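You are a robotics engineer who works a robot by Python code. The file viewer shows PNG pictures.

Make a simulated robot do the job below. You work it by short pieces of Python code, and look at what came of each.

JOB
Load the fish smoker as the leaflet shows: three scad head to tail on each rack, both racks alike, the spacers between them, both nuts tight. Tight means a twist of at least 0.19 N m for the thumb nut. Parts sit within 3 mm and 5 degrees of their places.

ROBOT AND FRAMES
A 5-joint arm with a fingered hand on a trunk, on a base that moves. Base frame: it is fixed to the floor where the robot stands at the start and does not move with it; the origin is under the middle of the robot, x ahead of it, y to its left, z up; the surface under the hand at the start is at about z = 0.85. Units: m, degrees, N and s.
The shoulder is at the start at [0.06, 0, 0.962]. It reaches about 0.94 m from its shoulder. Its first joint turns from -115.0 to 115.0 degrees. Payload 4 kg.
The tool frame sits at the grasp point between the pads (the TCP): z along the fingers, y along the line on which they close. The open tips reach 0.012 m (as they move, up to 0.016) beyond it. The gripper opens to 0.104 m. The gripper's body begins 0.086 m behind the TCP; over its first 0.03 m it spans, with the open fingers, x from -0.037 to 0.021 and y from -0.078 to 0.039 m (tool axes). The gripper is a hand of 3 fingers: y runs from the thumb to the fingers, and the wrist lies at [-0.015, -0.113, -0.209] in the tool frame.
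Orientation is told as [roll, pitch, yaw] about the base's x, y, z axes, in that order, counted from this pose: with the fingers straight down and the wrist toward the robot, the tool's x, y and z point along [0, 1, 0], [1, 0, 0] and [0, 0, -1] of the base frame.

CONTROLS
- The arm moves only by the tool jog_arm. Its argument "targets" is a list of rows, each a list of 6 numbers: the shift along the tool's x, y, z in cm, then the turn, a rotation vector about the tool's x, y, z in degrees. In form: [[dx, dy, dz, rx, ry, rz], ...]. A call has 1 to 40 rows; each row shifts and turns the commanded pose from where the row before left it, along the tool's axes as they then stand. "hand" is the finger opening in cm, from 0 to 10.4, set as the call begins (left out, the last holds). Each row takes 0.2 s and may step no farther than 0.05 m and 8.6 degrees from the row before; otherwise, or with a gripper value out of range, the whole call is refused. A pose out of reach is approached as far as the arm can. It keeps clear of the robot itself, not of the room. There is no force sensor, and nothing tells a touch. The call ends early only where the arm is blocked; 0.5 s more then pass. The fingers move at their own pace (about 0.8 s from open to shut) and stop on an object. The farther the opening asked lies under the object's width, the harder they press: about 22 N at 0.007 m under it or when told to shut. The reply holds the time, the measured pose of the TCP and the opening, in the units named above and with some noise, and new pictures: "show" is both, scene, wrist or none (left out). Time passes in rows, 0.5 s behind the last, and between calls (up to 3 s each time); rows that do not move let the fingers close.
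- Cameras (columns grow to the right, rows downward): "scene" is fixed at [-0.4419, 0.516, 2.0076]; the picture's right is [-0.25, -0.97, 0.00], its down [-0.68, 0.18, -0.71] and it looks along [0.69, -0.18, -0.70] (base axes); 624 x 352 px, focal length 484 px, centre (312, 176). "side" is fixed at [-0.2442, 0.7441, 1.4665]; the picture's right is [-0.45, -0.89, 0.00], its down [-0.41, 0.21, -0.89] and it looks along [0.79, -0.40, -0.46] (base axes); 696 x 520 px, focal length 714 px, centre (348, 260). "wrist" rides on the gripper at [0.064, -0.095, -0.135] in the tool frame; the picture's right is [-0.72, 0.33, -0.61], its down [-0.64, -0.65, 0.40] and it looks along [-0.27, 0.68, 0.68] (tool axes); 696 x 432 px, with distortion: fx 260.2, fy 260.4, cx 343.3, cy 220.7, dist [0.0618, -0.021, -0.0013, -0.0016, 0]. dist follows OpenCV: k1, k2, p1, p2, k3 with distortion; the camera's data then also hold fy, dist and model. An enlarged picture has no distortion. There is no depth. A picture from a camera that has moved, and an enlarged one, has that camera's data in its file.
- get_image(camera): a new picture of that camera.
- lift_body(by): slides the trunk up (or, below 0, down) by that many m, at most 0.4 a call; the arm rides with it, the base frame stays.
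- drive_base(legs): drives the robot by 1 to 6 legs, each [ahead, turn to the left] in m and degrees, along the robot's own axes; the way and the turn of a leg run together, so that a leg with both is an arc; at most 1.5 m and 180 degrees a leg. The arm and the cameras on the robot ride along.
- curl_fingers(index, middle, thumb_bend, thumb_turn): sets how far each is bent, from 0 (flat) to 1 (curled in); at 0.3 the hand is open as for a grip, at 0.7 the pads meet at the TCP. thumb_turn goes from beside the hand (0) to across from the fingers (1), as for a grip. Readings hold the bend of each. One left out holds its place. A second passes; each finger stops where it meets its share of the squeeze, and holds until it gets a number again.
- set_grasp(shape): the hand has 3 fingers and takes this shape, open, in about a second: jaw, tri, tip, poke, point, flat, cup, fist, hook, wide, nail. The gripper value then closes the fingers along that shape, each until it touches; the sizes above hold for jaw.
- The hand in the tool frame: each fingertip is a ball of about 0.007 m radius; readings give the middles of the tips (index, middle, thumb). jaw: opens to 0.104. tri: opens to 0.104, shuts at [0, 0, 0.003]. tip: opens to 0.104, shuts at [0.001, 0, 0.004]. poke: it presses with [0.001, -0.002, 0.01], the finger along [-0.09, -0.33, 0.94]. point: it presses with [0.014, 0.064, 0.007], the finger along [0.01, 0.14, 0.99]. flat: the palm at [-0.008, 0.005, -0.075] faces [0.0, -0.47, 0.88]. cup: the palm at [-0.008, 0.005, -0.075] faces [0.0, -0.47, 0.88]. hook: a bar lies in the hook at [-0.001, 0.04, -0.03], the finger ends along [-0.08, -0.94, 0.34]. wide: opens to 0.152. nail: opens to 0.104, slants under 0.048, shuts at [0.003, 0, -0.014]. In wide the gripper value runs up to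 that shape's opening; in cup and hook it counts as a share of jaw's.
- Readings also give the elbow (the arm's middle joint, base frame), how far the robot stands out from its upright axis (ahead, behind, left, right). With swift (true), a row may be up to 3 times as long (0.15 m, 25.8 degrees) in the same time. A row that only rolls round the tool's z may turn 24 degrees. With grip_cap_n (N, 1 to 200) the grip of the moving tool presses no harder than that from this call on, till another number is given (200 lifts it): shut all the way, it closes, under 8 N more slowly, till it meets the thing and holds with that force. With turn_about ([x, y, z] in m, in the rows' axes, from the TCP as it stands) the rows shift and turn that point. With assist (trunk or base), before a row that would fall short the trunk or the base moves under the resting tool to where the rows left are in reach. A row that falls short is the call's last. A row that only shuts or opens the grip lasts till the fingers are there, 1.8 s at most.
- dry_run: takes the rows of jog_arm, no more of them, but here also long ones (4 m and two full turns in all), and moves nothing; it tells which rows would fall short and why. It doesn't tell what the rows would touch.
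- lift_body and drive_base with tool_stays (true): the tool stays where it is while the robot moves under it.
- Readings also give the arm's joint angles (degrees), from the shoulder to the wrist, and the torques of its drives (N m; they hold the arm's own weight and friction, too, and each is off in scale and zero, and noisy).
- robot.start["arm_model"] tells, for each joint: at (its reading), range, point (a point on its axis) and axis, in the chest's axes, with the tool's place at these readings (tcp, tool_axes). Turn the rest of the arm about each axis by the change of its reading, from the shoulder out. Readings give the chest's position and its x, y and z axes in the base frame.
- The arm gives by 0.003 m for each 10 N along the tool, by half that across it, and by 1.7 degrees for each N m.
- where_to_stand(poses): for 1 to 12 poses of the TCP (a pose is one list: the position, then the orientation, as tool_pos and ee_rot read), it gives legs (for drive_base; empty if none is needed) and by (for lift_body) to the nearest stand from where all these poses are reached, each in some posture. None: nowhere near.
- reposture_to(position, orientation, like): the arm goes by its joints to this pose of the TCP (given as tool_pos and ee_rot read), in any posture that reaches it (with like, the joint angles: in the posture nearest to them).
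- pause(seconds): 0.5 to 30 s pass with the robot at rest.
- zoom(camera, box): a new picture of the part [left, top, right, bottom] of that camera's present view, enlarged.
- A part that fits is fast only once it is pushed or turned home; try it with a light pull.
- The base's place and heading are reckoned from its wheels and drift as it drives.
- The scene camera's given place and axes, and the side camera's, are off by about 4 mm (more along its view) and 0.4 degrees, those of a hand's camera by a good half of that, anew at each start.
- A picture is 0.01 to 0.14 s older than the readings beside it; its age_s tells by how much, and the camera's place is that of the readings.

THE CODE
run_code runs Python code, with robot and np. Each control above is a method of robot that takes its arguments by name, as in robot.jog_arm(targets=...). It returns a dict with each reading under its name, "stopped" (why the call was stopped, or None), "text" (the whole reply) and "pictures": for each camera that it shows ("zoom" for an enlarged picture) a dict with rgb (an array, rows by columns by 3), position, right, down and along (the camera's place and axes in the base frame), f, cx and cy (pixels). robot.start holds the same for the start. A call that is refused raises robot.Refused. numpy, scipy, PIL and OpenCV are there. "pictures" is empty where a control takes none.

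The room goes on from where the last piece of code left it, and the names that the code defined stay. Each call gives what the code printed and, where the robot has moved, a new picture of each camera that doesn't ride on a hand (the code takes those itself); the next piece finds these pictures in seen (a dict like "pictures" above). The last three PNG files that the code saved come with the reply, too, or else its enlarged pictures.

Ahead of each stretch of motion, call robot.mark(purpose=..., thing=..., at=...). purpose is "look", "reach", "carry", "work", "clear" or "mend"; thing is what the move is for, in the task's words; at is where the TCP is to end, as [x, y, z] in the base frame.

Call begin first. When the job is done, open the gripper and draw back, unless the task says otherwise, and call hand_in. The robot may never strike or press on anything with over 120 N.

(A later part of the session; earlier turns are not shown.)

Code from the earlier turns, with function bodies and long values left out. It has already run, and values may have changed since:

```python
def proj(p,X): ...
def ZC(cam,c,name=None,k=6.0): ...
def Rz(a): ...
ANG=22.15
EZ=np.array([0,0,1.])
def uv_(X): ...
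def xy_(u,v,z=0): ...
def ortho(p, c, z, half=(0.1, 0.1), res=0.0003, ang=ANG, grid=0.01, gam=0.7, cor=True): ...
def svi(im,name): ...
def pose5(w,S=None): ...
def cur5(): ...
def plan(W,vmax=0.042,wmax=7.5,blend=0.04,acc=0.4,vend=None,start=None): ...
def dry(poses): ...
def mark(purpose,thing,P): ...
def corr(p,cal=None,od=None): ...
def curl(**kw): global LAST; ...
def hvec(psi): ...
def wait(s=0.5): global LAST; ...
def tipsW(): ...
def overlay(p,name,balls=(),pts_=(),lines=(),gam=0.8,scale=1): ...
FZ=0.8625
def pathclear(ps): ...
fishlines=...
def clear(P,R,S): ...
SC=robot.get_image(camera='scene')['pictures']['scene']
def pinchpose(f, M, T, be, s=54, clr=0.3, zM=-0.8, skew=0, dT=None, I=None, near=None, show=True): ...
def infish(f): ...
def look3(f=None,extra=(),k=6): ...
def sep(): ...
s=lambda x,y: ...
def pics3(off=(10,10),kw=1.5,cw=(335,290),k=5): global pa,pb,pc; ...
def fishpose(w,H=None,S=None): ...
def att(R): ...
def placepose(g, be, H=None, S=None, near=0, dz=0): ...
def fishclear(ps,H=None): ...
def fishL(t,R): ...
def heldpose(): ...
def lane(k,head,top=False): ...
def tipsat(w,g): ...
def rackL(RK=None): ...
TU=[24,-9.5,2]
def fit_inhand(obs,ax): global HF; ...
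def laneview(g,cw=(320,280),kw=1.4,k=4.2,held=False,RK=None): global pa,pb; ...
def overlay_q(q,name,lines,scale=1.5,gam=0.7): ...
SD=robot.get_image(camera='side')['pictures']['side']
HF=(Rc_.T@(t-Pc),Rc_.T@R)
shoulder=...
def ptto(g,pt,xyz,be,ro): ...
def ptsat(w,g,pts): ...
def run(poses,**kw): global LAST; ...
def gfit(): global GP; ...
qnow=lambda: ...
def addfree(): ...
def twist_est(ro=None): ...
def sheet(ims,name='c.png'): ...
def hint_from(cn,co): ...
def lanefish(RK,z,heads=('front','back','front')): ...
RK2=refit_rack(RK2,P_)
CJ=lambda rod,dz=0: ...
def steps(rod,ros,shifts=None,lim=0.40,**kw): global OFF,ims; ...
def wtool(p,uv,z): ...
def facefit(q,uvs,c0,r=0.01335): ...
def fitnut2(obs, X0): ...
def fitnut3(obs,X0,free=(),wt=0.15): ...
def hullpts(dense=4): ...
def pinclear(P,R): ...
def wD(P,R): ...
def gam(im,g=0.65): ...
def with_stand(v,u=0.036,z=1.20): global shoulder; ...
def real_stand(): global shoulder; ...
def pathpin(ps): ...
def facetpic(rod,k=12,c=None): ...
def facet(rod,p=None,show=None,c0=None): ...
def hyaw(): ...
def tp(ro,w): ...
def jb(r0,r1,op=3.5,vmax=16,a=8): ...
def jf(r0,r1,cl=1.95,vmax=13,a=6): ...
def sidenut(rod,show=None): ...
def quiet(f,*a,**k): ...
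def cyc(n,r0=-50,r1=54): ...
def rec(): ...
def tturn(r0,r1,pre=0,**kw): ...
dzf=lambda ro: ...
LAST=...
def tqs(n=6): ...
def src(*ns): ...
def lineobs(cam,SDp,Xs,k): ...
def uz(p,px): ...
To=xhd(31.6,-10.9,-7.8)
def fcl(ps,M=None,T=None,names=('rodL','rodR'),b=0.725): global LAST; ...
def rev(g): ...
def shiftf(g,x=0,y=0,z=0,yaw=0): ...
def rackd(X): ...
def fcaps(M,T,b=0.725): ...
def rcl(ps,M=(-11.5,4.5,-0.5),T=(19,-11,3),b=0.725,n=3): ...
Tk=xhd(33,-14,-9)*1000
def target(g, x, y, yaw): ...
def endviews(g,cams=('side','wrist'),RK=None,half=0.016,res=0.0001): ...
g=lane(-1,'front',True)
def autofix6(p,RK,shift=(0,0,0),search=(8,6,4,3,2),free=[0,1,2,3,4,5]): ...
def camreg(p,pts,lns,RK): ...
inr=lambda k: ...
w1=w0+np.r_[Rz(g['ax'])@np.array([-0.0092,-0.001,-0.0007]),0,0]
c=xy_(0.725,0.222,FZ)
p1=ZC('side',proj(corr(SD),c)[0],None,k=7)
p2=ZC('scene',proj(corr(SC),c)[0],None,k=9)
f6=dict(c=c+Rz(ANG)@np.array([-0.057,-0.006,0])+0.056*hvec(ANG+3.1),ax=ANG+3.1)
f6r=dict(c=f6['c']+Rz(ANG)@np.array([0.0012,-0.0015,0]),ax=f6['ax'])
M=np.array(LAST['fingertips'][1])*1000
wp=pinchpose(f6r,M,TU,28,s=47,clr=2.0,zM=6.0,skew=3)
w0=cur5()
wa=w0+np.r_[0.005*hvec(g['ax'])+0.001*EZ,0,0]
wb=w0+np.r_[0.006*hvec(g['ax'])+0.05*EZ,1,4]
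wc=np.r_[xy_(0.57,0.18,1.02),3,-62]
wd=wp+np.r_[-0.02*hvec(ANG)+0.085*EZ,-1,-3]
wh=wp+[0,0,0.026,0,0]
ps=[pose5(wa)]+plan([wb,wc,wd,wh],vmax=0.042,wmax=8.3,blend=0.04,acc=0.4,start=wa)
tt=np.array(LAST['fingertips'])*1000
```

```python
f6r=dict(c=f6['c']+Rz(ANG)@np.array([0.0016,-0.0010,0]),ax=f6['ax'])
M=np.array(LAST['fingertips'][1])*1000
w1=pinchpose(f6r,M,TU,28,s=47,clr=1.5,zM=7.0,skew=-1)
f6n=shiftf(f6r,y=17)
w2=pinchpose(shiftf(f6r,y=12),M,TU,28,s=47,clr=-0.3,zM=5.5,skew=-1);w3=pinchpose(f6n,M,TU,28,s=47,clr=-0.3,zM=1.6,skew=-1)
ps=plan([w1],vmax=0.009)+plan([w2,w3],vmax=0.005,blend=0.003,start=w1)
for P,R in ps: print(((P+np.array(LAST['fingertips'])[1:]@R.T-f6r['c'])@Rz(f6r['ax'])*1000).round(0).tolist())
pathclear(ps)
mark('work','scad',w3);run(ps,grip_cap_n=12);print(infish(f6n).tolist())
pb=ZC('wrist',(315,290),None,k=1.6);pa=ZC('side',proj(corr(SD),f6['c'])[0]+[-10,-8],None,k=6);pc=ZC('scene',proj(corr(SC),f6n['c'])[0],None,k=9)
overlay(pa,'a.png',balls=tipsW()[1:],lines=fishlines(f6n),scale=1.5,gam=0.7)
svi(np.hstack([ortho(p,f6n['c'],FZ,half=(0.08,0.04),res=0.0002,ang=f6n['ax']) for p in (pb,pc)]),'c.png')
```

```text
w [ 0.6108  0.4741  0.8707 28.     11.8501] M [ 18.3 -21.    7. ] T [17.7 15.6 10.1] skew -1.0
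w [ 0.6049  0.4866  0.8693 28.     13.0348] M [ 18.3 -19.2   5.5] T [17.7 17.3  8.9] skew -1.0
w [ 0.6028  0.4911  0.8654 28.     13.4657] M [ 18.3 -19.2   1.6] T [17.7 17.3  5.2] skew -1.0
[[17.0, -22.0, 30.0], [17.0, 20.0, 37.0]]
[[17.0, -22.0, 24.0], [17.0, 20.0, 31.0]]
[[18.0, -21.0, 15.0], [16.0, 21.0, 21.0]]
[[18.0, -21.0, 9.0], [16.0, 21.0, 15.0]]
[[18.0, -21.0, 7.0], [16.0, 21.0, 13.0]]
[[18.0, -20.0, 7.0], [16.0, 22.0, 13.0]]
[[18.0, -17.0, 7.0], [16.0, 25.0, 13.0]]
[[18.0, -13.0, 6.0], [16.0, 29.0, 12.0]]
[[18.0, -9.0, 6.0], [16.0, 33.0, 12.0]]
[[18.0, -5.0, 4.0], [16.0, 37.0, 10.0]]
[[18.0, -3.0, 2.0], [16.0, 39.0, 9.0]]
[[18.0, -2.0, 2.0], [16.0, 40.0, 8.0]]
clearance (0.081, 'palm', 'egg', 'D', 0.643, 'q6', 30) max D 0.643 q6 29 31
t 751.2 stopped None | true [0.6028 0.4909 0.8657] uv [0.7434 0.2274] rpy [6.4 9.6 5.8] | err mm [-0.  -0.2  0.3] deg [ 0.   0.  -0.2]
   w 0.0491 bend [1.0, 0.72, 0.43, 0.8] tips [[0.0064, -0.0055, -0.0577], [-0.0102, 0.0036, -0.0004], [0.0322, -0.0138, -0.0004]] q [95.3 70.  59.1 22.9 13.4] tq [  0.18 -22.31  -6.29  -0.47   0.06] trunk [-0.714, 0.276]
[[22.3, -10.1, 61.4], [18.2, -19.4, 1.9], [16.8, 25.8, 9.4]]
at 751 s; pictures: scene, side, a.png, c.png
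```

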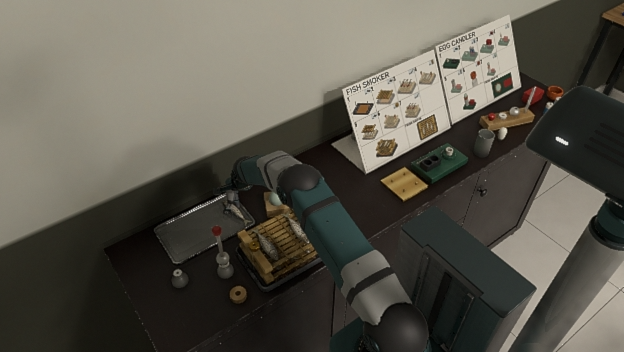

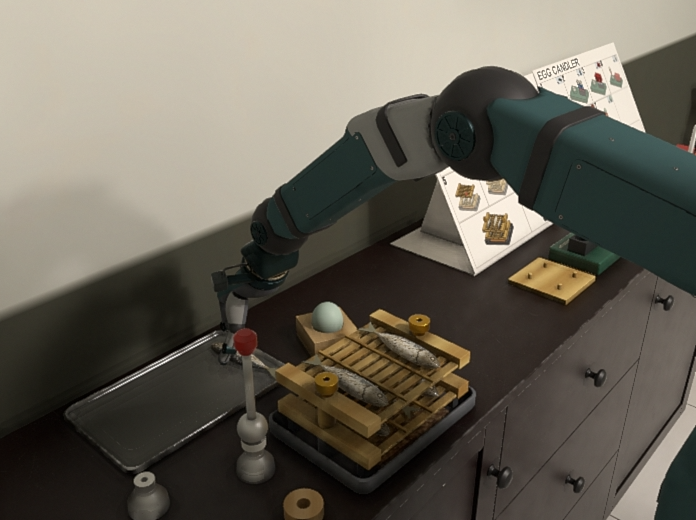

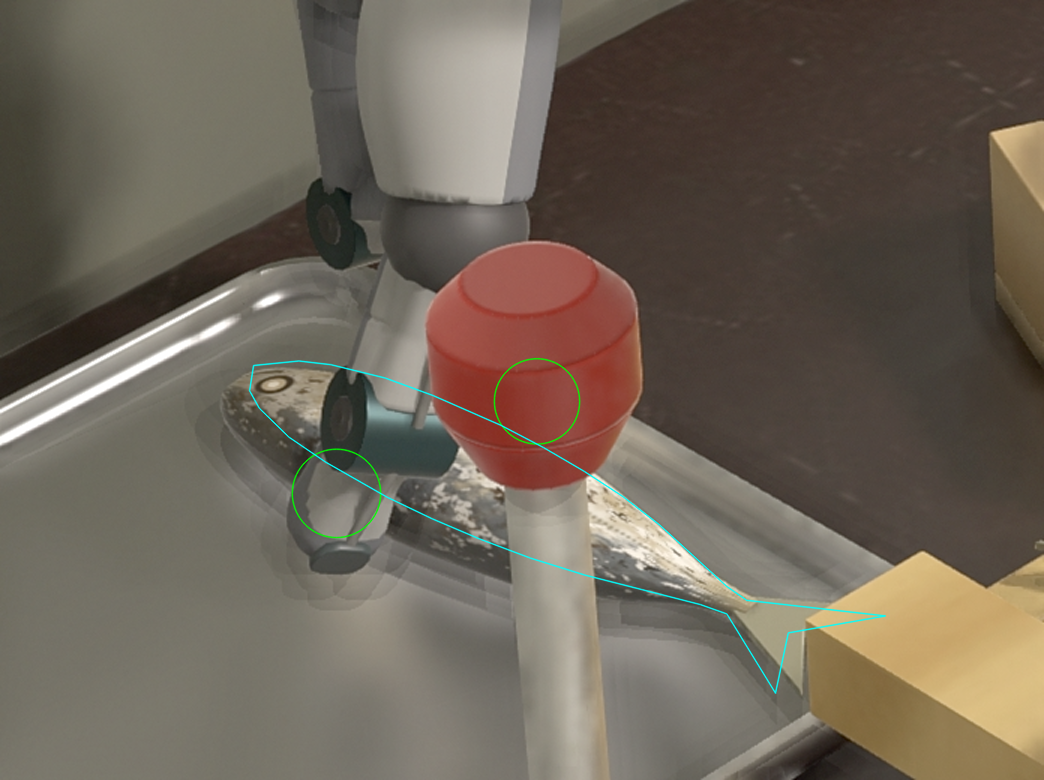

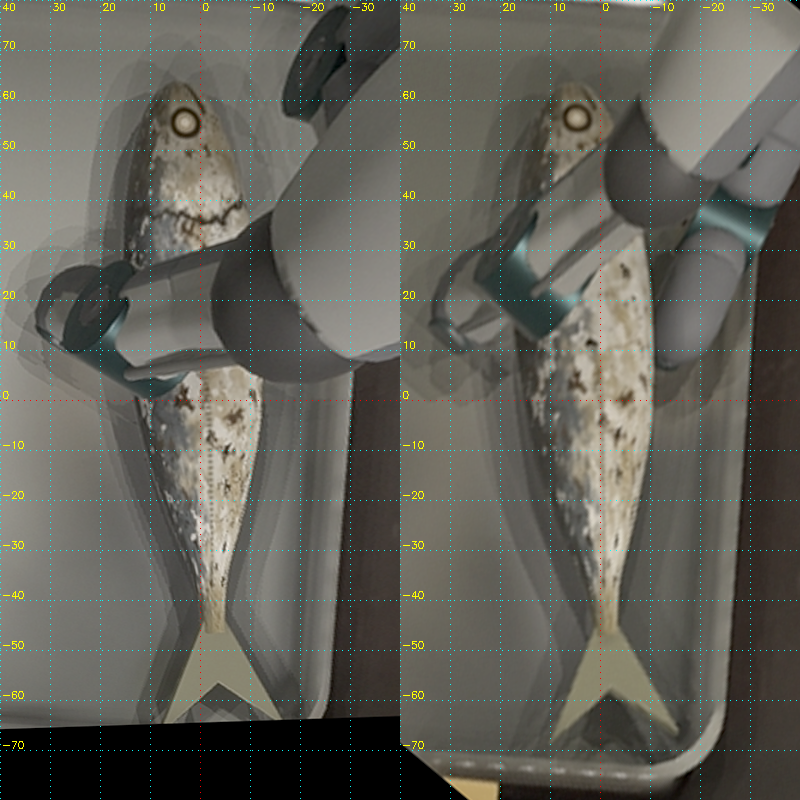

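```python
f6n=shiftf(f6n,x=-1,y=0.3,yaw=3.8)
Mn=np.array(LAST['fingertips'][1]);w0=cur5();P,R=pose5(w0);m=(P+R@Mn-f6n['c'])@Rz(f6n['ax'])*1000
w=ptto(f6n,Mn,m-[0,0,0.7],28,w0[4]-4.5);print(ptsat(w,f6n,[Mn,np.array(TU)/1000]))
mark('reach','scad',w);run([pose5(w)])
curl(thumb_bend=0.70,thumb_turn=0.915);sep();wait(0.5);sep();print(infish(f6n).tolist())
a,b=look3(f6n,k=7);overlay(b,'b.png',balls=tipsW()[1:],lines=fishlines(f6n),scale=1.5,gam=0.6)
pc=ZC('scene',proj(corr(SC),f6n['c'])[0],None,k=9);overlay(pc,'a.png',balls=tipsW()[1:],lines=fishlines(f6n),scale=1.5,gam=0.6)
```

```text
[[18.0, -20.7, 0.9], [17.1, 15.9, 3.1]]
t 751.8 stopped None | true [0.6008 0.4894 0.8631] uv [0.7409 0.2267] rpy [4.2 9.1 9.9] | err mm [-1.3 -1.4 -1.2] deg [-0.  -0.2  0.1]
   w 0.0493 bend [1.0, 0.72, 0.69, 0.79] tips [[0.0064, -0.0055, -0.0577], [-0.0102, 0.0036, -0.0004], [0.0316, -0.0129, 0.0011]] q [95.1 70.  59.3 22.6  8.8] tq [ -0.19 -22.11  -6.09  -0.49   0.06] trunk [-0.714, 0.276]
bend [1.0, 0.71, 0.7, 0.91] w 0.0474 stopped None tips [[0.0064, -0.0055, -0.0577], [-0.0094, 0.0063, 0.002], [0.0203, -0.0113, 0.0036]]
   x,h,d [[6.4, 30.3, -49.4], [-9.4, 3.8, 5.4], [20.3, -11.2, -3.9]]
   sep 34.6 tips [[6.4, -5.5, -57.7], [-9.4, 6.3, 2.0], [20.3, -11.3, 3.6]] tq [  0.15 -19.78  -4.96  -0.13   0.02]
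t 753.4 bend [1.0, 0.71, 0.7, 0.91] x,h,d [[6.4, 30.3, -49.4], [-9.4, 3.8, 5.4], [20.3, -11.2, -3.9]]
   sep 34.6 tips [[6.4, -5.5, -57.7], [-9.4, 6.3, 2.0], [20.3, -11.3, 3.6]] tq [  0.07 -19.62  -5.06  -0.25   0.02]
[[21.8, -8.8, 60.6], [20.1, -20.2, -1.3], [13.6, 13.6, 2.1]]
at 753 s; pictures: scene, side, b.png, a.png
```

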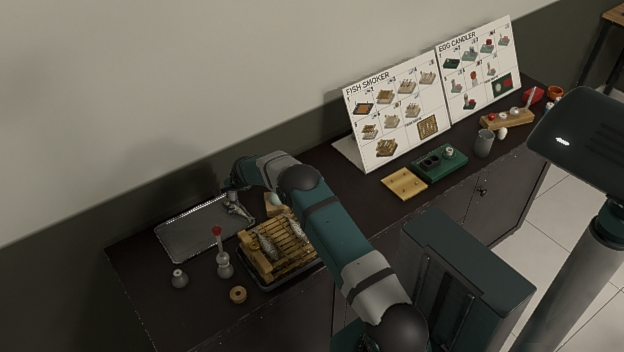

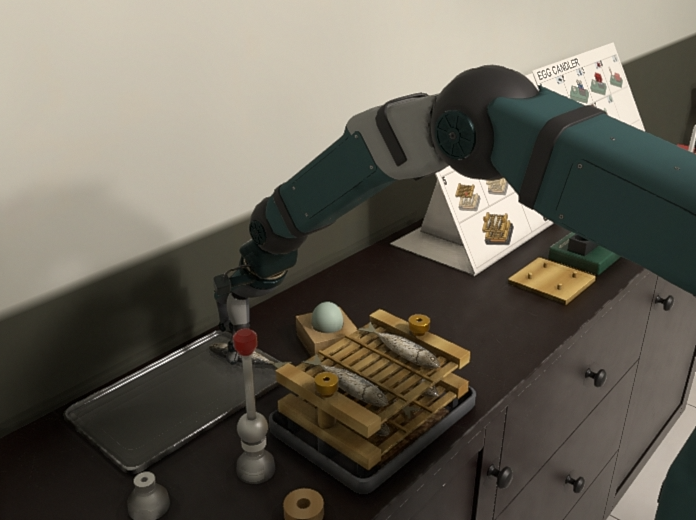

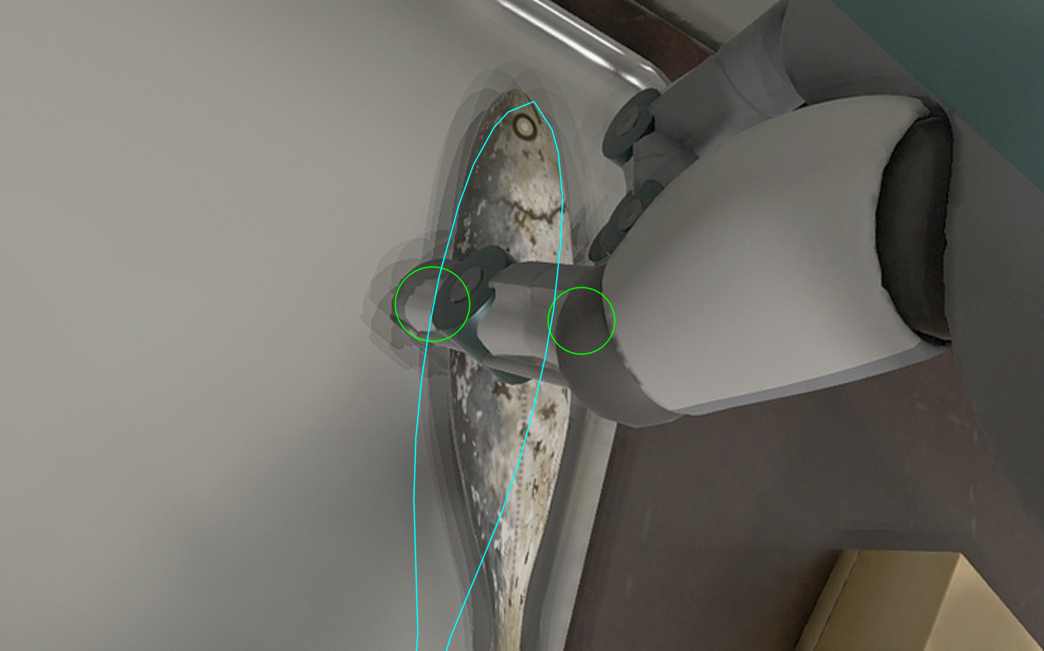

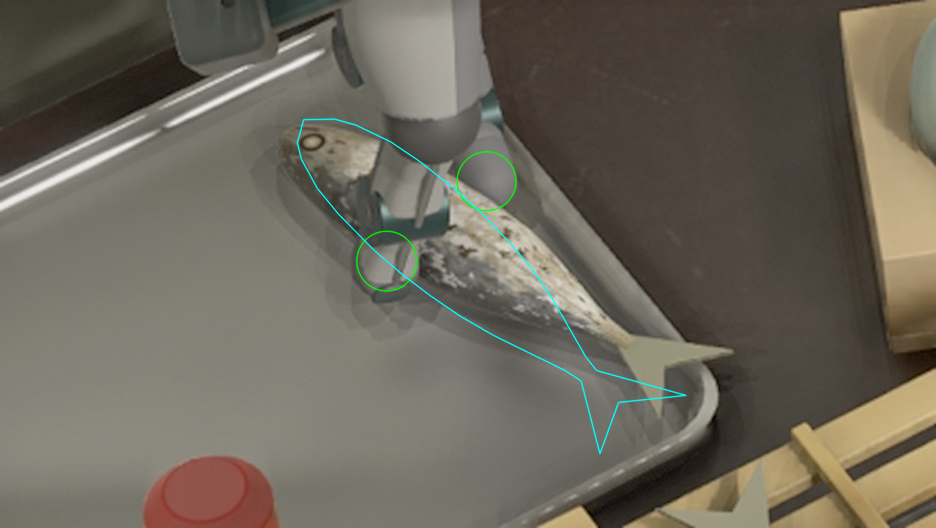

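```python
w0=cur5();wl=w0+np.r_[0.06*EZ+Rz(ANG)@np.array([-0.003,0.0,0]),0,0]
ps=plan([wl],vmax=0.016,acc=0.3);mark('carry','scad',lane(0,'back',True)['c']);run(ps);sep()
pics3(off=(12,15),kw=1.2,cw=(325,300),k=5);overlay(pc,'c.png',scale=1.5,gam=0.7)
```

```text
t 755.3 stopped None | true [0.5996 0.4889 0.9243] uv [0.7397 0.2267] rpy [4.2 9.  9.8] | err mm [ 0.3 -0.8 -0. ] deg [-0.  -0.3  0. ]
   w 0.0473 bend [1.0, 0.69, 0.7, 0.92] tips [[0.0064, -0.0055, -0.0577], [-0.0097, 0.0088, 0.0019], [0.0181, -0.0106, 0.0027]] q [95.1 62.4 63.5 25.9  8.8] tq [  0.03 -21.95  -6.    -0.32   0.06] trunk [-0.714, 0.276]
   sep 33.9 tips [[6.4, -5.5, -57.7], [-9.7, 8.8, 1.9], [18.1, -10.6, 2.7]] tq [  0.03 -21.95  -6.    -0.32   0.06]
at 755 s; pictures: scene, side, a.png, b.png, c.png
```

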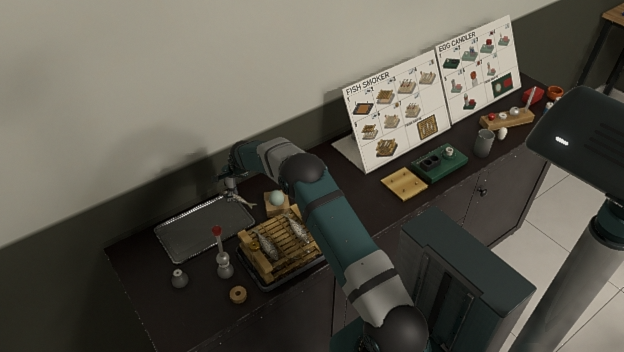

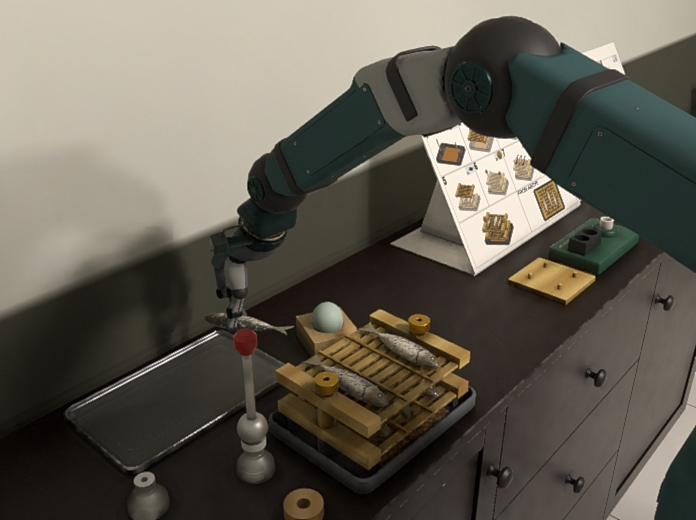

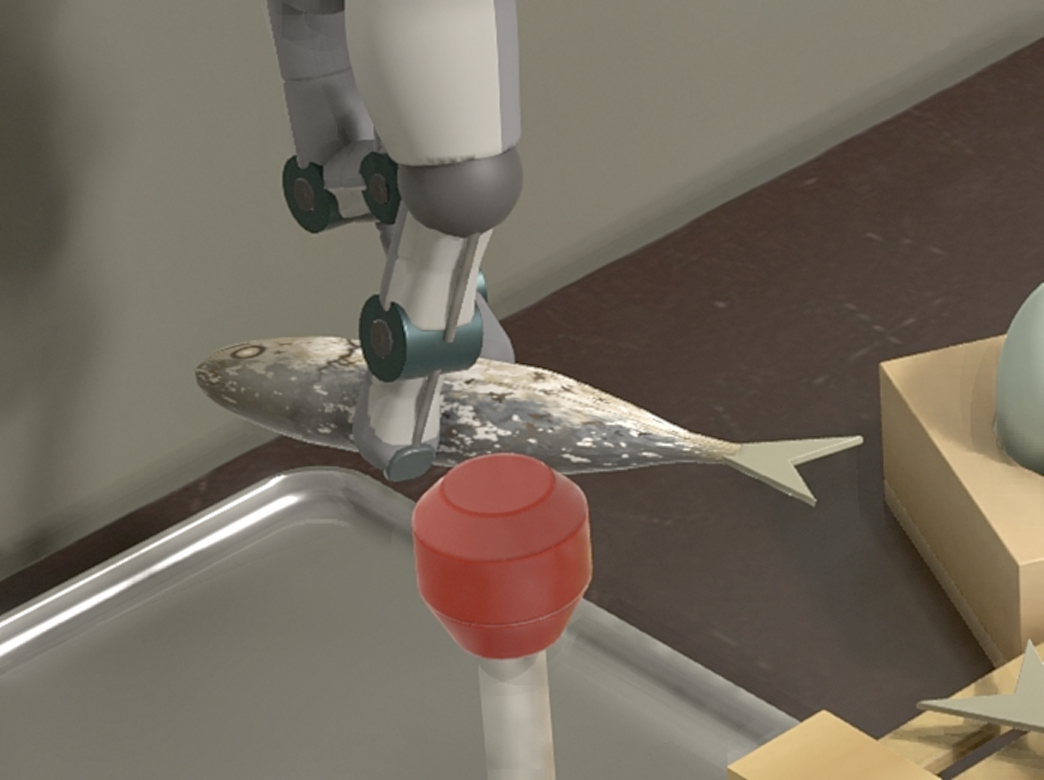

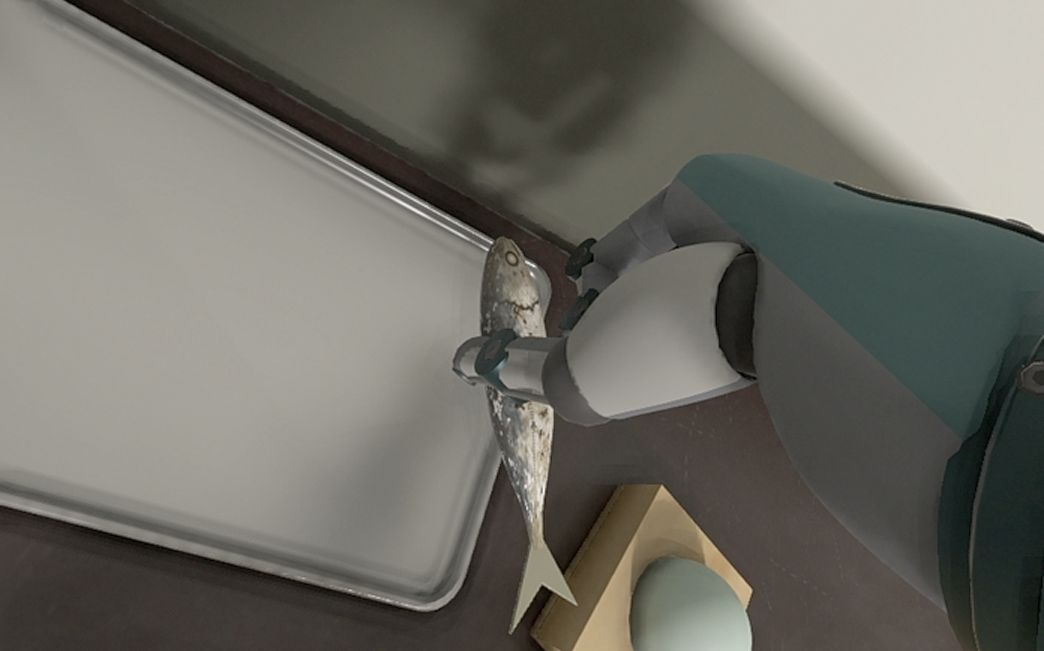

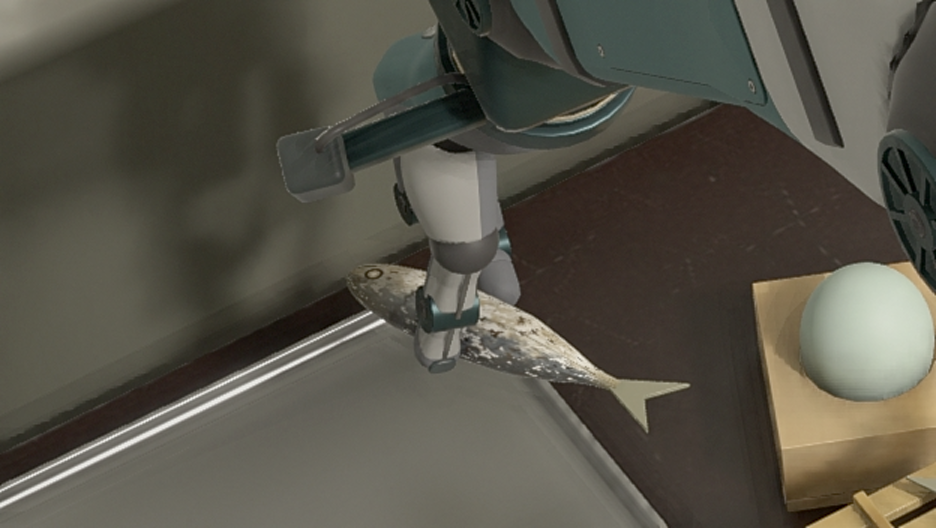

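```python
qa,qb,qc=corr(pa),corr(pb),corr(pc)
obs=[('nose',qa,s(196,372)),('tr',qa,s(863,438)),('tl',qa,s(815,503)),('notch',qa,s(795,464)),('nose',qb,s(500,236)),('tl',qb,s(510,633)),('tr',qb,s(577,605)),('notch',qb,s(542,583)),('nose',qc,s(347,277)),('tr',qc,s(691,384)),('tl',qc,s(648,432)),('notch',qc,s(646,399))]
fit_inhand(obs,ANG+25)
g=lane(0,'back',True);PS=0.014;gt=target(g,3,-2.5,0);tt=np.array(LAST['fingertips'])*1000
for be in (26,30,34,38):
    w=placepose(gt,be,near=30,dz=0.003);t,R=fishpose(w);print(be,w.round(4),((att(R)-[g['ax'],0,0]+180)%360-180).round(1),((t-g['c'])@Rz(g['ax'])*1000).round(1),tipsat(w,g)[1:].tolist(),clear(*pose5(w),shoulder()))
    print(rcl([pose5(w)],M=tt[1],T=tt[2],b=0.69),rcl([pose5(w)],M=tt[1],T=Tk,b=0.69))
```

```text
res [ 1.7 -0.9 -1.2 -0.5  2.2 -0.1 -0.4 -1.1 -4.2  1.4 -2.7 -1.7 -3.3 -1.8 -3.6  0.5  1.8 -1.4 -0.5 -1.3  1.9 -1.9  1.2 -2. ]
fish uv [0.724  0.227  0.9161] att [26.3 -1.   2.8] tips [[19.4, -4.6, 66.3], [14.6, -19.6, 4.9], [17.2, 14.1, 7.5]]
26 [ 0.4137  0.3777  0.9495 26.     32.9702] [-0.7 -2.8 13.8] [ 3.  -2.3  2.3] [[17.3, -22.7, 3.1], [19.8, 9.4, 13.8]] (0.042, 'palm', 'rodR', 'D', 0.418, 'q6', 8)
[('Mball', 'div', np.float64(1.9)), ('Mtip', 'div', np.float64(10.9)), ('Mmid', 'div', np.float64(10.9))] [('Mball', 'div', np.float64(1.9)), ('Mtip', 'div', np.float64(10.9)), ('Mmid', 'div', np.float64(10.9))]
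30 [ 0.4132  0.3776  0.9495 30.     34.0182] [-1.7 -6.9 13.6] [ 3.1 -2.1  1.3] [[17.0, -22.7, 3.2], [19.2, 9.4, 13.9]] (0.04, 'palm', 'rodR', 'D', 0.402, 'q6', 2)
[('Mball', 'div', np.float64(2.0)), ('Mtip', 'div', np.float64(11.4)), ('Mmid', 'div', np.float64(11.4))] [('Mball', 'div', np.float64(2.0)), ('Mtip', 'div', np.float64(11.4)), ('Mmid', 'div', np.float64(11.4))]
34 [ 0.4126  0.3774  0.9494 34.     35.0963] [ -2.6 -10.9  13.6] [ 3.3 -1.9  0.4] [[16.6, -22.7, 3.2], [18.7, 9.4, 14.0]] (0.039, 'palm', 'rodR', 'D', 0.387, 'q6', -5)
[('Mball', 'div', np.float64(2.1)), ('Mtip', 'div', np.float64(11.8)), ('Mmid', 'div', np.float64(11.8))] [('Mball', 'div', np.float64(2.1)), ('Mtip', 'div', np.float64(11.8)), ('Mmid', 'div', np.float64(11.8))]
38 [ 0.412   0.3772  0.9493 38.     36.2198] [ -3.6 -15.   13.8] [ 3.5 -1.6 -0.6] [[16.2, -22.7, 3.2], [18.1, 9.4, 14.1]] (0.037, 'palm', 'rodR', 'D', 0.373, 'q6', -12)
[('Mball', 'div', np.float64(2.0)), ('Mtip', 'div', np.float64(12.0)), ('Mmid', 'div', np.float64(12.0))] [('Mball', 'div', np.float64(2.0)), ('Mtip', 'div', np.float64(12.0)), ('Mmid', 'div', np.float64(12.0))]
at 755 s; pictures: none, as the robot has not moved
```

```python
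PS=0.016;gt=target(g,5,-3.6,1.5)
for be in (20,22,24):
    w=placepose(gt,be,near=30,dz=0.0045);t,R=fishpose(w);print(be,w.round(4),((att(R)-[g['ax'],0,0]+180)%360-180).round(1),tipsat(w,g)[1:].tolist(),rcl([pose5(w)],M=tt[1],T=tt[2],b=0.69,n=1))
wq=placepose(gt,23,near=30,dz=0.0045);wh=wq+[0,0,0.028,0,0]
W=[np.r_[xy_(0.725,0.222,1.0),27,16],np.r_[xy_(0.55,0.203,1.012),23,wq[4]],wh]
ps=plan(W,vmax=0.032,blend=0.045,acc=0.3);pathclear(ps);fishclear(ps)
for P,R in ps:
    t,Rf=P+R@HF[0],R@HF[1];print(uv_(t+Rf@[-0.065,0,0]).round(3),end='')
if dry(ps):
    mark('carry','scad',wq);run(ps);sep()
laneview(g,held=True,RK=RK2,kw=1.2,cw=(325,290))
t,R=heldpose();pc=ZC('scene',proj(corr(SC),t)[0],None,k=8);overlay(pc,'c.png',scale=1.5,gam=0.7,lines=fishL(t,R))
```

```text
20 [ 0.4171  0.3777  0.9511 20.     29.7985] [ 2.3  3.3 13.7] [[20.4, -23.8, 4.7], [22.3, 8.4, 15.0]] [('Mball', 'div', np.float64(3.5))]
22 [ 0.4168  0.3776  0.9511 22.     30.2882] [ 1.8  1.3 13.5] [[20.2, -23.8, 4.7], [22.0, 8.4, 15.0]] [('Mball', 'div', np.float64(3.5))]
24 [ 0.4165  0.3776  0.951  24.     30.7769] [ 1.3 -0.7 13.3] [[20.0, -23.8, 4.8], [21.8, 8.4, 15.0]] [('Mball', 'div', np.float64(3.6))]
clearance (0.07, 'palm', 'rodR', 'D', 0.432, 'q6', 17) max D 0.63 q6 17 35
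fish clearance (np.float64(0.051372656236276244), 'egg', np.float64(0.9109)) lowest 0.9109
[0.664 0.199 0.921][0.661 0.2   0.935][0.655 0.202 0.959][0.636 0.203 0.984][0.606 0.205 0.994][0.574 0.206 0.997][0.542 0.207 0.999][0.511 0.208 1.002][0.48  0.209 1.001][0.46  0.206 0.99 ][0.452 0.203 0.978][0.449 0.202 0.973]12 rows: every row is in reach
t 758.1 stopped None | true [0.4166 0.3781 0.9794] uv [0.5284 0.1931] rpy [ 12.   16.4 -15.5] | err mm [-0.   0.5  0.3] deg [-0.  -0.2 -0.2]
   w 0.0473 bend [1.0, 0.69, 0.7, 0.92] tips [[0.0064, -0.0055, -0.0577], [-0.0097, 0.0088, 0.0019], [0.0181, -0.0106, 0.0027]] q [102.4  29.9 115.8  11.2  30.6] tq [  0.4  -13.89  -4.84  -0.43   0.08] trunk [-0.714, 0.276]
   sep 33.9 tips [[6.4, -5.5, -57.7], [-9.7, 8.8, 1.9], [18.1, -10.6, 2.7]] tq [  0.4  -13.89  -4.84  -0.43   0.08]
at 758 s; pictures: scene, side, a.png, b.png, c.png
```

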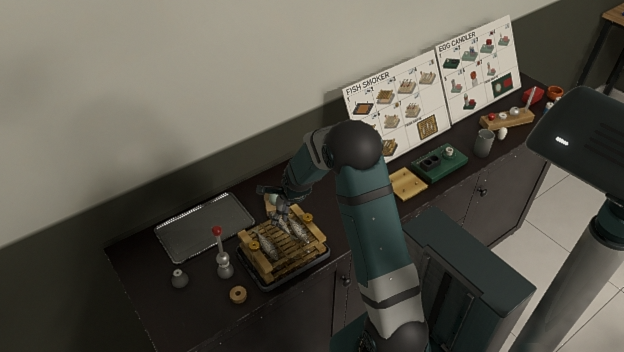

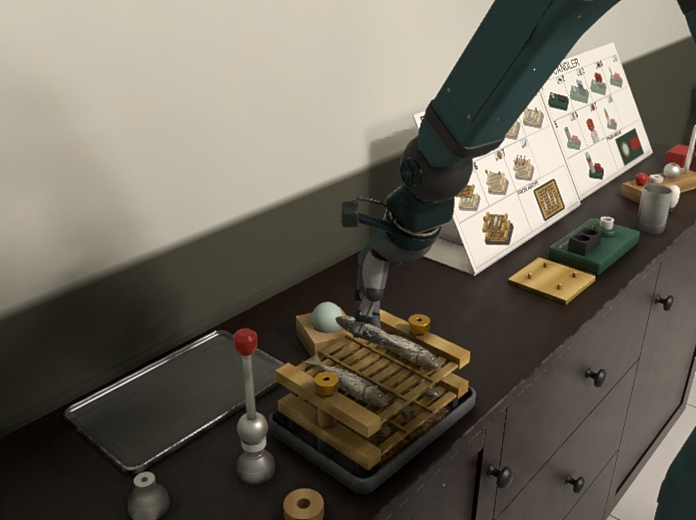

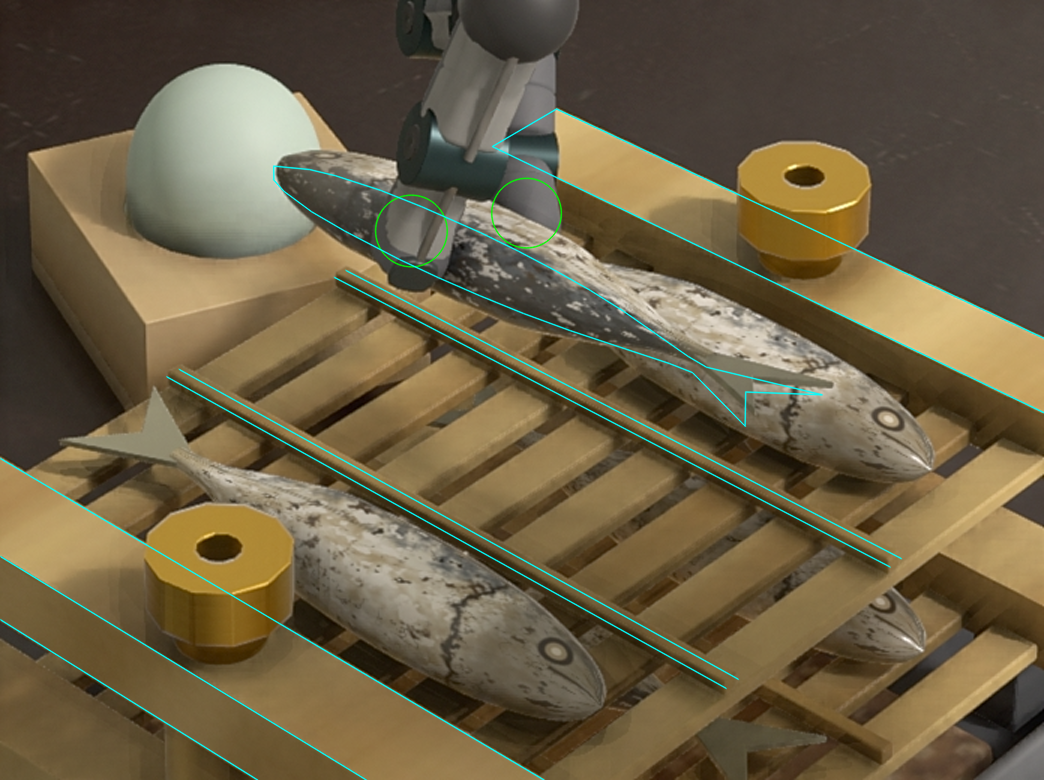

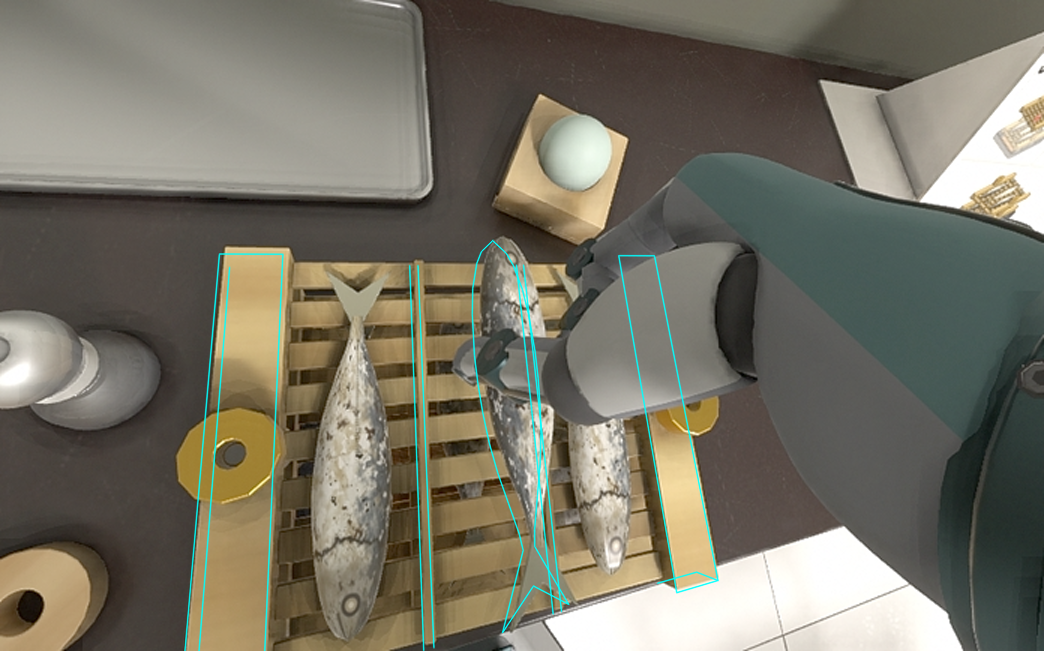

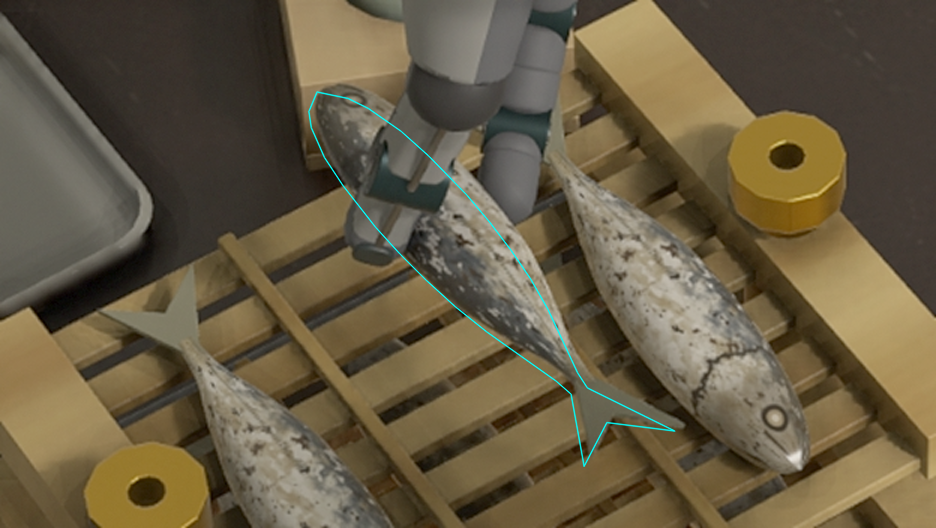

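```python
qb=camreg(pb,[(inr('rodL'),s(230,453)),((0.0757,0.0976,0.0155),s(226,247)),((0.0757,0.0762,0.0155),s(290,248)),((-0.0757,-0.0976,0.0155),s(717,579)),((-0.0757,-0.0762,0.0155),s(678,591))],[((0.0976,0.0155),s(186,650)),((0.0762,0.0155),s(266,650))],RK2)
overlay_q(qb,'b.png',rackL(RK2))
qa,qc=corr(pa),corr(pc)
obs=[('nose',qa,s(275,166)),('tr',qa,s(834,384)),('notch',qa,s(752,382)),('nose',qb,s(500,236)),('tl',qb,s(510,633)),('tr',qb,s(577,605)),('notch',qb,s(542,583)),('nose',qc,s(318,91)),('tr',qc,s(684,426)),('tl',qc,s(589,461)),('notch',qc,s(613,419))]
fit_inhand(obs,ANG);t,R=heldpose();print(((t-g['c'])@Rz(g['ax'])*1000).round(1))
wq=placepose(gt,23,near=30,dz=0.0045);t,R=fishpose(wq);print(wq.round(4),((att(R)-[g['ax'],0,0]+180)%360-180).round(1),((t-g['c'])@Rz(g['ax'])*1000).round(1),tipsat(wq,g)[1:].tolist(),rcl([pose5(wq)],M=tt[1],T=tt[2],b=0.69,n=2))
```

```text
apparent rack shift uvz [ 1.4 -1.4 -0.1] rot [ 0.27  0.77 -0.79] res [-0.5  0.6  1.  -0.3 -0.2 -0.   0.6 -0.  -0.6 -0.4  0.  -0.2 -0.   0.2  0.7]
res [ 1.3 -1.3 -2.  -0.2  1.7  0.  -1.3  1.9  0.5 -1.1 -0.1 -1.  -0.5  1.   0.   1.2 -2.  -0.5  1.2  0.7 -0.  -0.8]
fish uv [0.513  0.2017 0.9744] att [-0.3  0.3 12.7] tips [[20.4, -5.6, 64.9], [15.8, -19.9, 3.4], [18.7, 13.7, 6.3]]
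[ 3.8 -3.7 34.3]
[ 0.4179  0.3781  0.9497 23.     31.0989] [ 1.6  0.4 13. ] [ 5.  -4.   4.6] [[21.4, -23.8, 3.3], [23.4, 8.4, 13.8]] [('Mball', 'div', np.float64(2.1)), ('Mtip', 'div', np.float64(11.0))]
at 758 s; pictures: b.png
```

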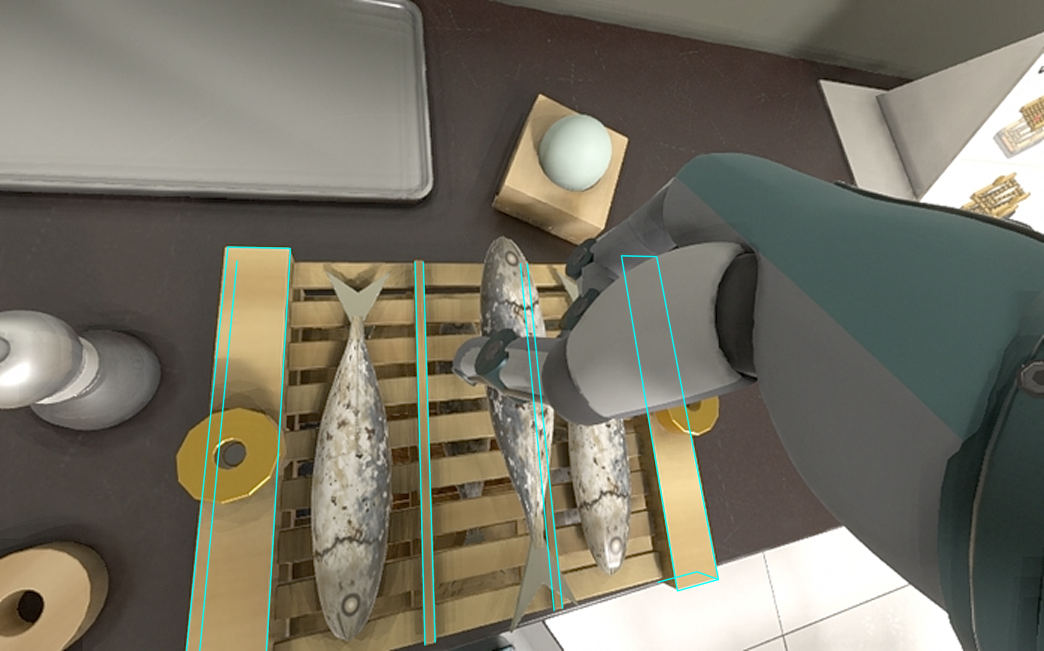

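```python
wq=placepose(gt,23,near=30,dz=0.0052)
ps=plan([wq+[0,0,0.012,0,0],wq],vmax=0.009,blend=0.008,acc=0.4)
mark('carry','scad',wq);run(ps);sep();t,R=heldpose();print(((t-g['c'])@Rz(g['ax'])*1000).round(1),((att(R)-[g['ax'],0,0]+180)%360-180).round(1),infish(g).tolist())
laneview(g,held=True,RK=RK2,kw=1.2,cw=(325,290));pc=ZC('scene',proj(corr(SC),t)[0],None,k=8);overlay(pc,'c.png',scale=1.5,gam=0.7,lines=fishL(t,R))
```

```text
t 759.5 stopped None | true [0.418  0.3777 0.9498] uv [0.5296 0.1922] rpy [ 12.2  16.7 -15.9] | err mm [ 0.2 -0.4 -0.6] deg [ 0.   0.  -0.1]
   w 0.0473 bend [1.0, 0.69, 0.7, 0.92] tips [[0.0064, -0.0055, -0.0577], [-0.0097, 0.0088, 0.0019], [0.0181, -0.0106, 0.0027]] q [102.4  34.  115.3   7.7  31. ] tq [  0.39 -14.19  -3.69  -0.3    0.04] trunk [-0.714, 0.276]
   sep 33.9 tips [[6.4, -5.5, -57.7], [-9.7, 8.8, 1.9], [18.1, -10.6, 2.7]] tq [  0.39 -14.19  -3.69  -0.3    0.04]
[ 5.  -4.5  4.7] [ 1.5  0.4 13. ] [[26.4, -24.0, 66.6], [21.3, -24.2, 3.4], [23.5, 8.0, 13.9]]
at 760 s; pictures: scene, side, a.png, b.png, c.png
```

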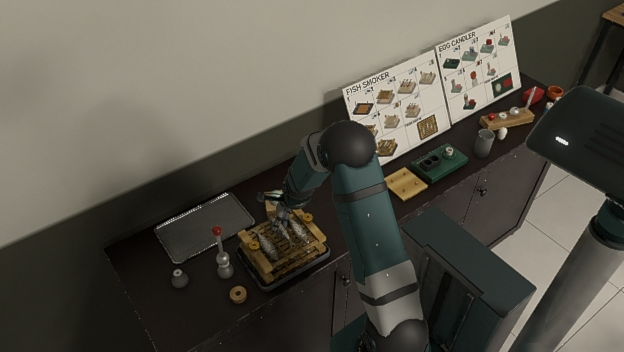

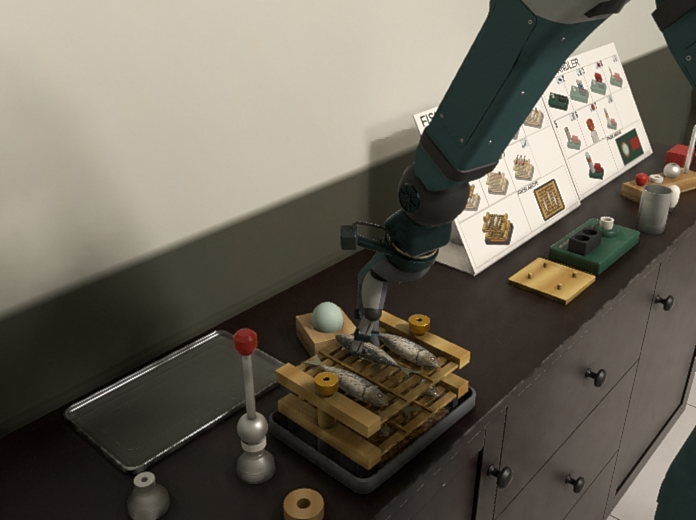

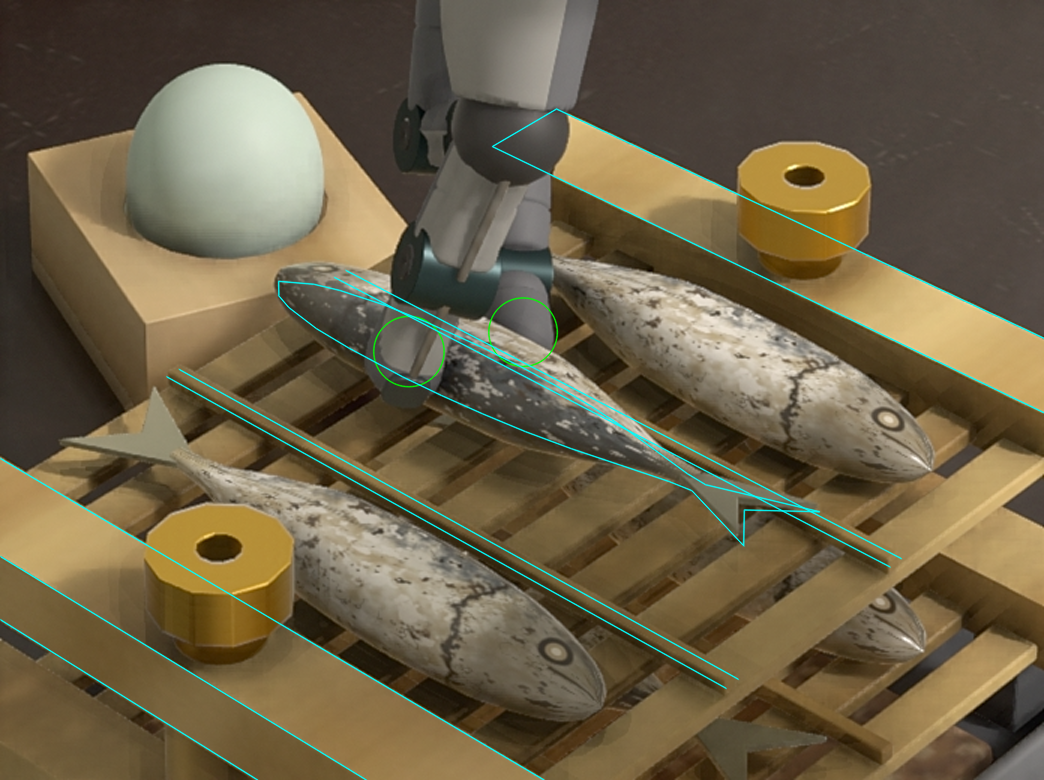

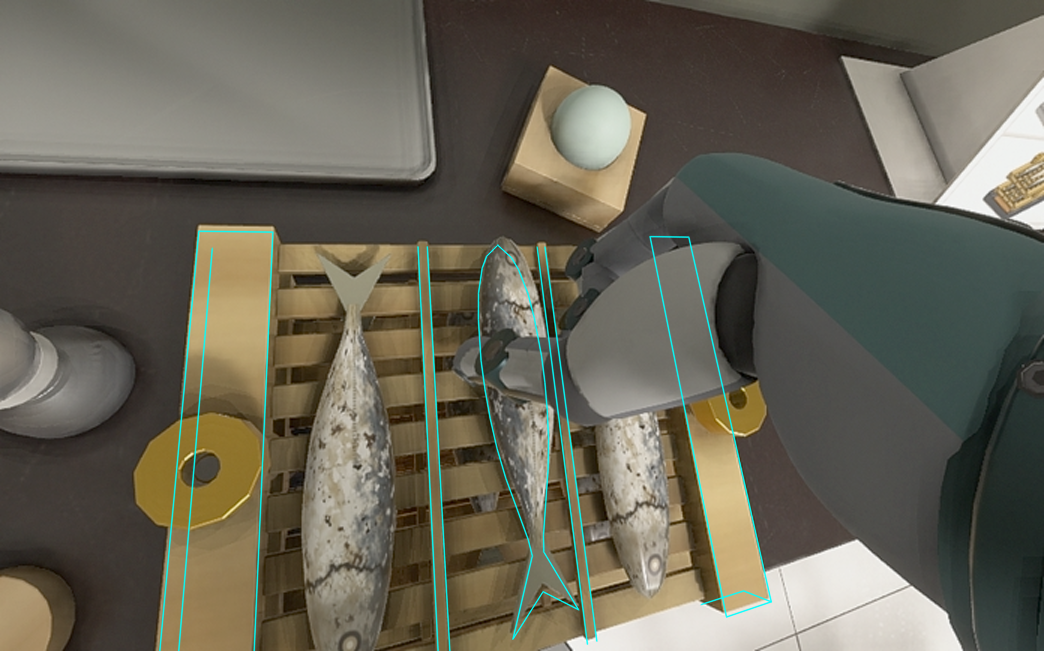

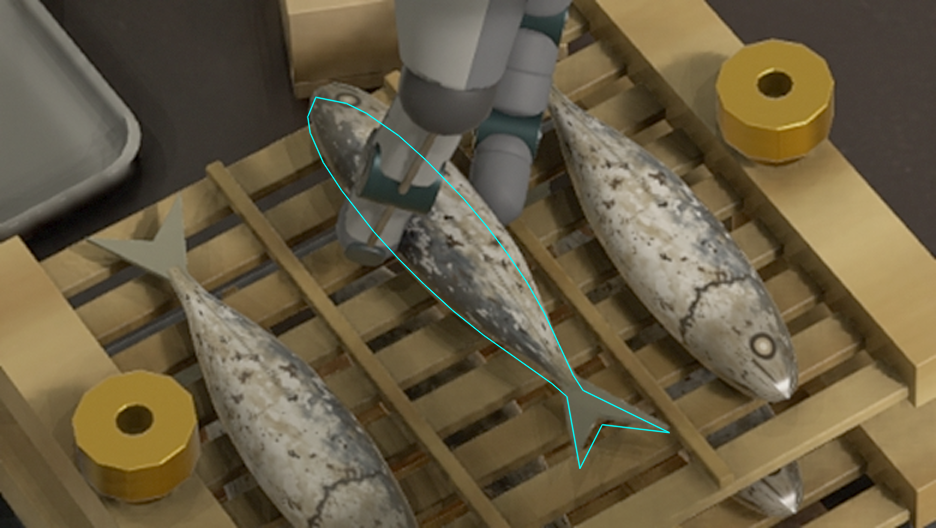

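```python
mark('clear','scad',wq);curl(thumb_bend=0.68,thumb_turn=0.785);sep();print(infish(g).tolist())
laneview(g,RK=RK2,kw=1.2,cw=(325,290))
endviews(g,cams=('side','scene','wrist'))
```

```text
bend [1.0, 0.7, 0.69, 0.84] w 0.0484 stopped None tips [[0.0064, -0.0055, -0.0577], [-0.0097, 0.0088, 0.0019], [0.027, -0.0129, 0.0011]]
   x,h,d [[6.4, 30.3, -49.4], [-9.7, 5.9, 6.8], [27.0, -11.0, -6.9]]
   sep 42.6 tips [[6.4, -5.5, -57.7], [-9.7, 8.8, 1.9], [27.0, -12.9, 1.1]] tq [  0.37 -14.75  -4.32  -0.34   0.1 ]
[[26.0, -24.0, 66.5], [20.9, -24.2, 3.3], [27.0, 15.5, 17.7]]
edges 198 median 0.5 t [0.3957 0.3833 0.9258] yaw,far-down,left-up [19.67  0.    0.  ]
apparent rack shift uvz [1.6 0.3 0. ]
at 761 s; pictures: scene, side, a.png, b.png, e.png
```

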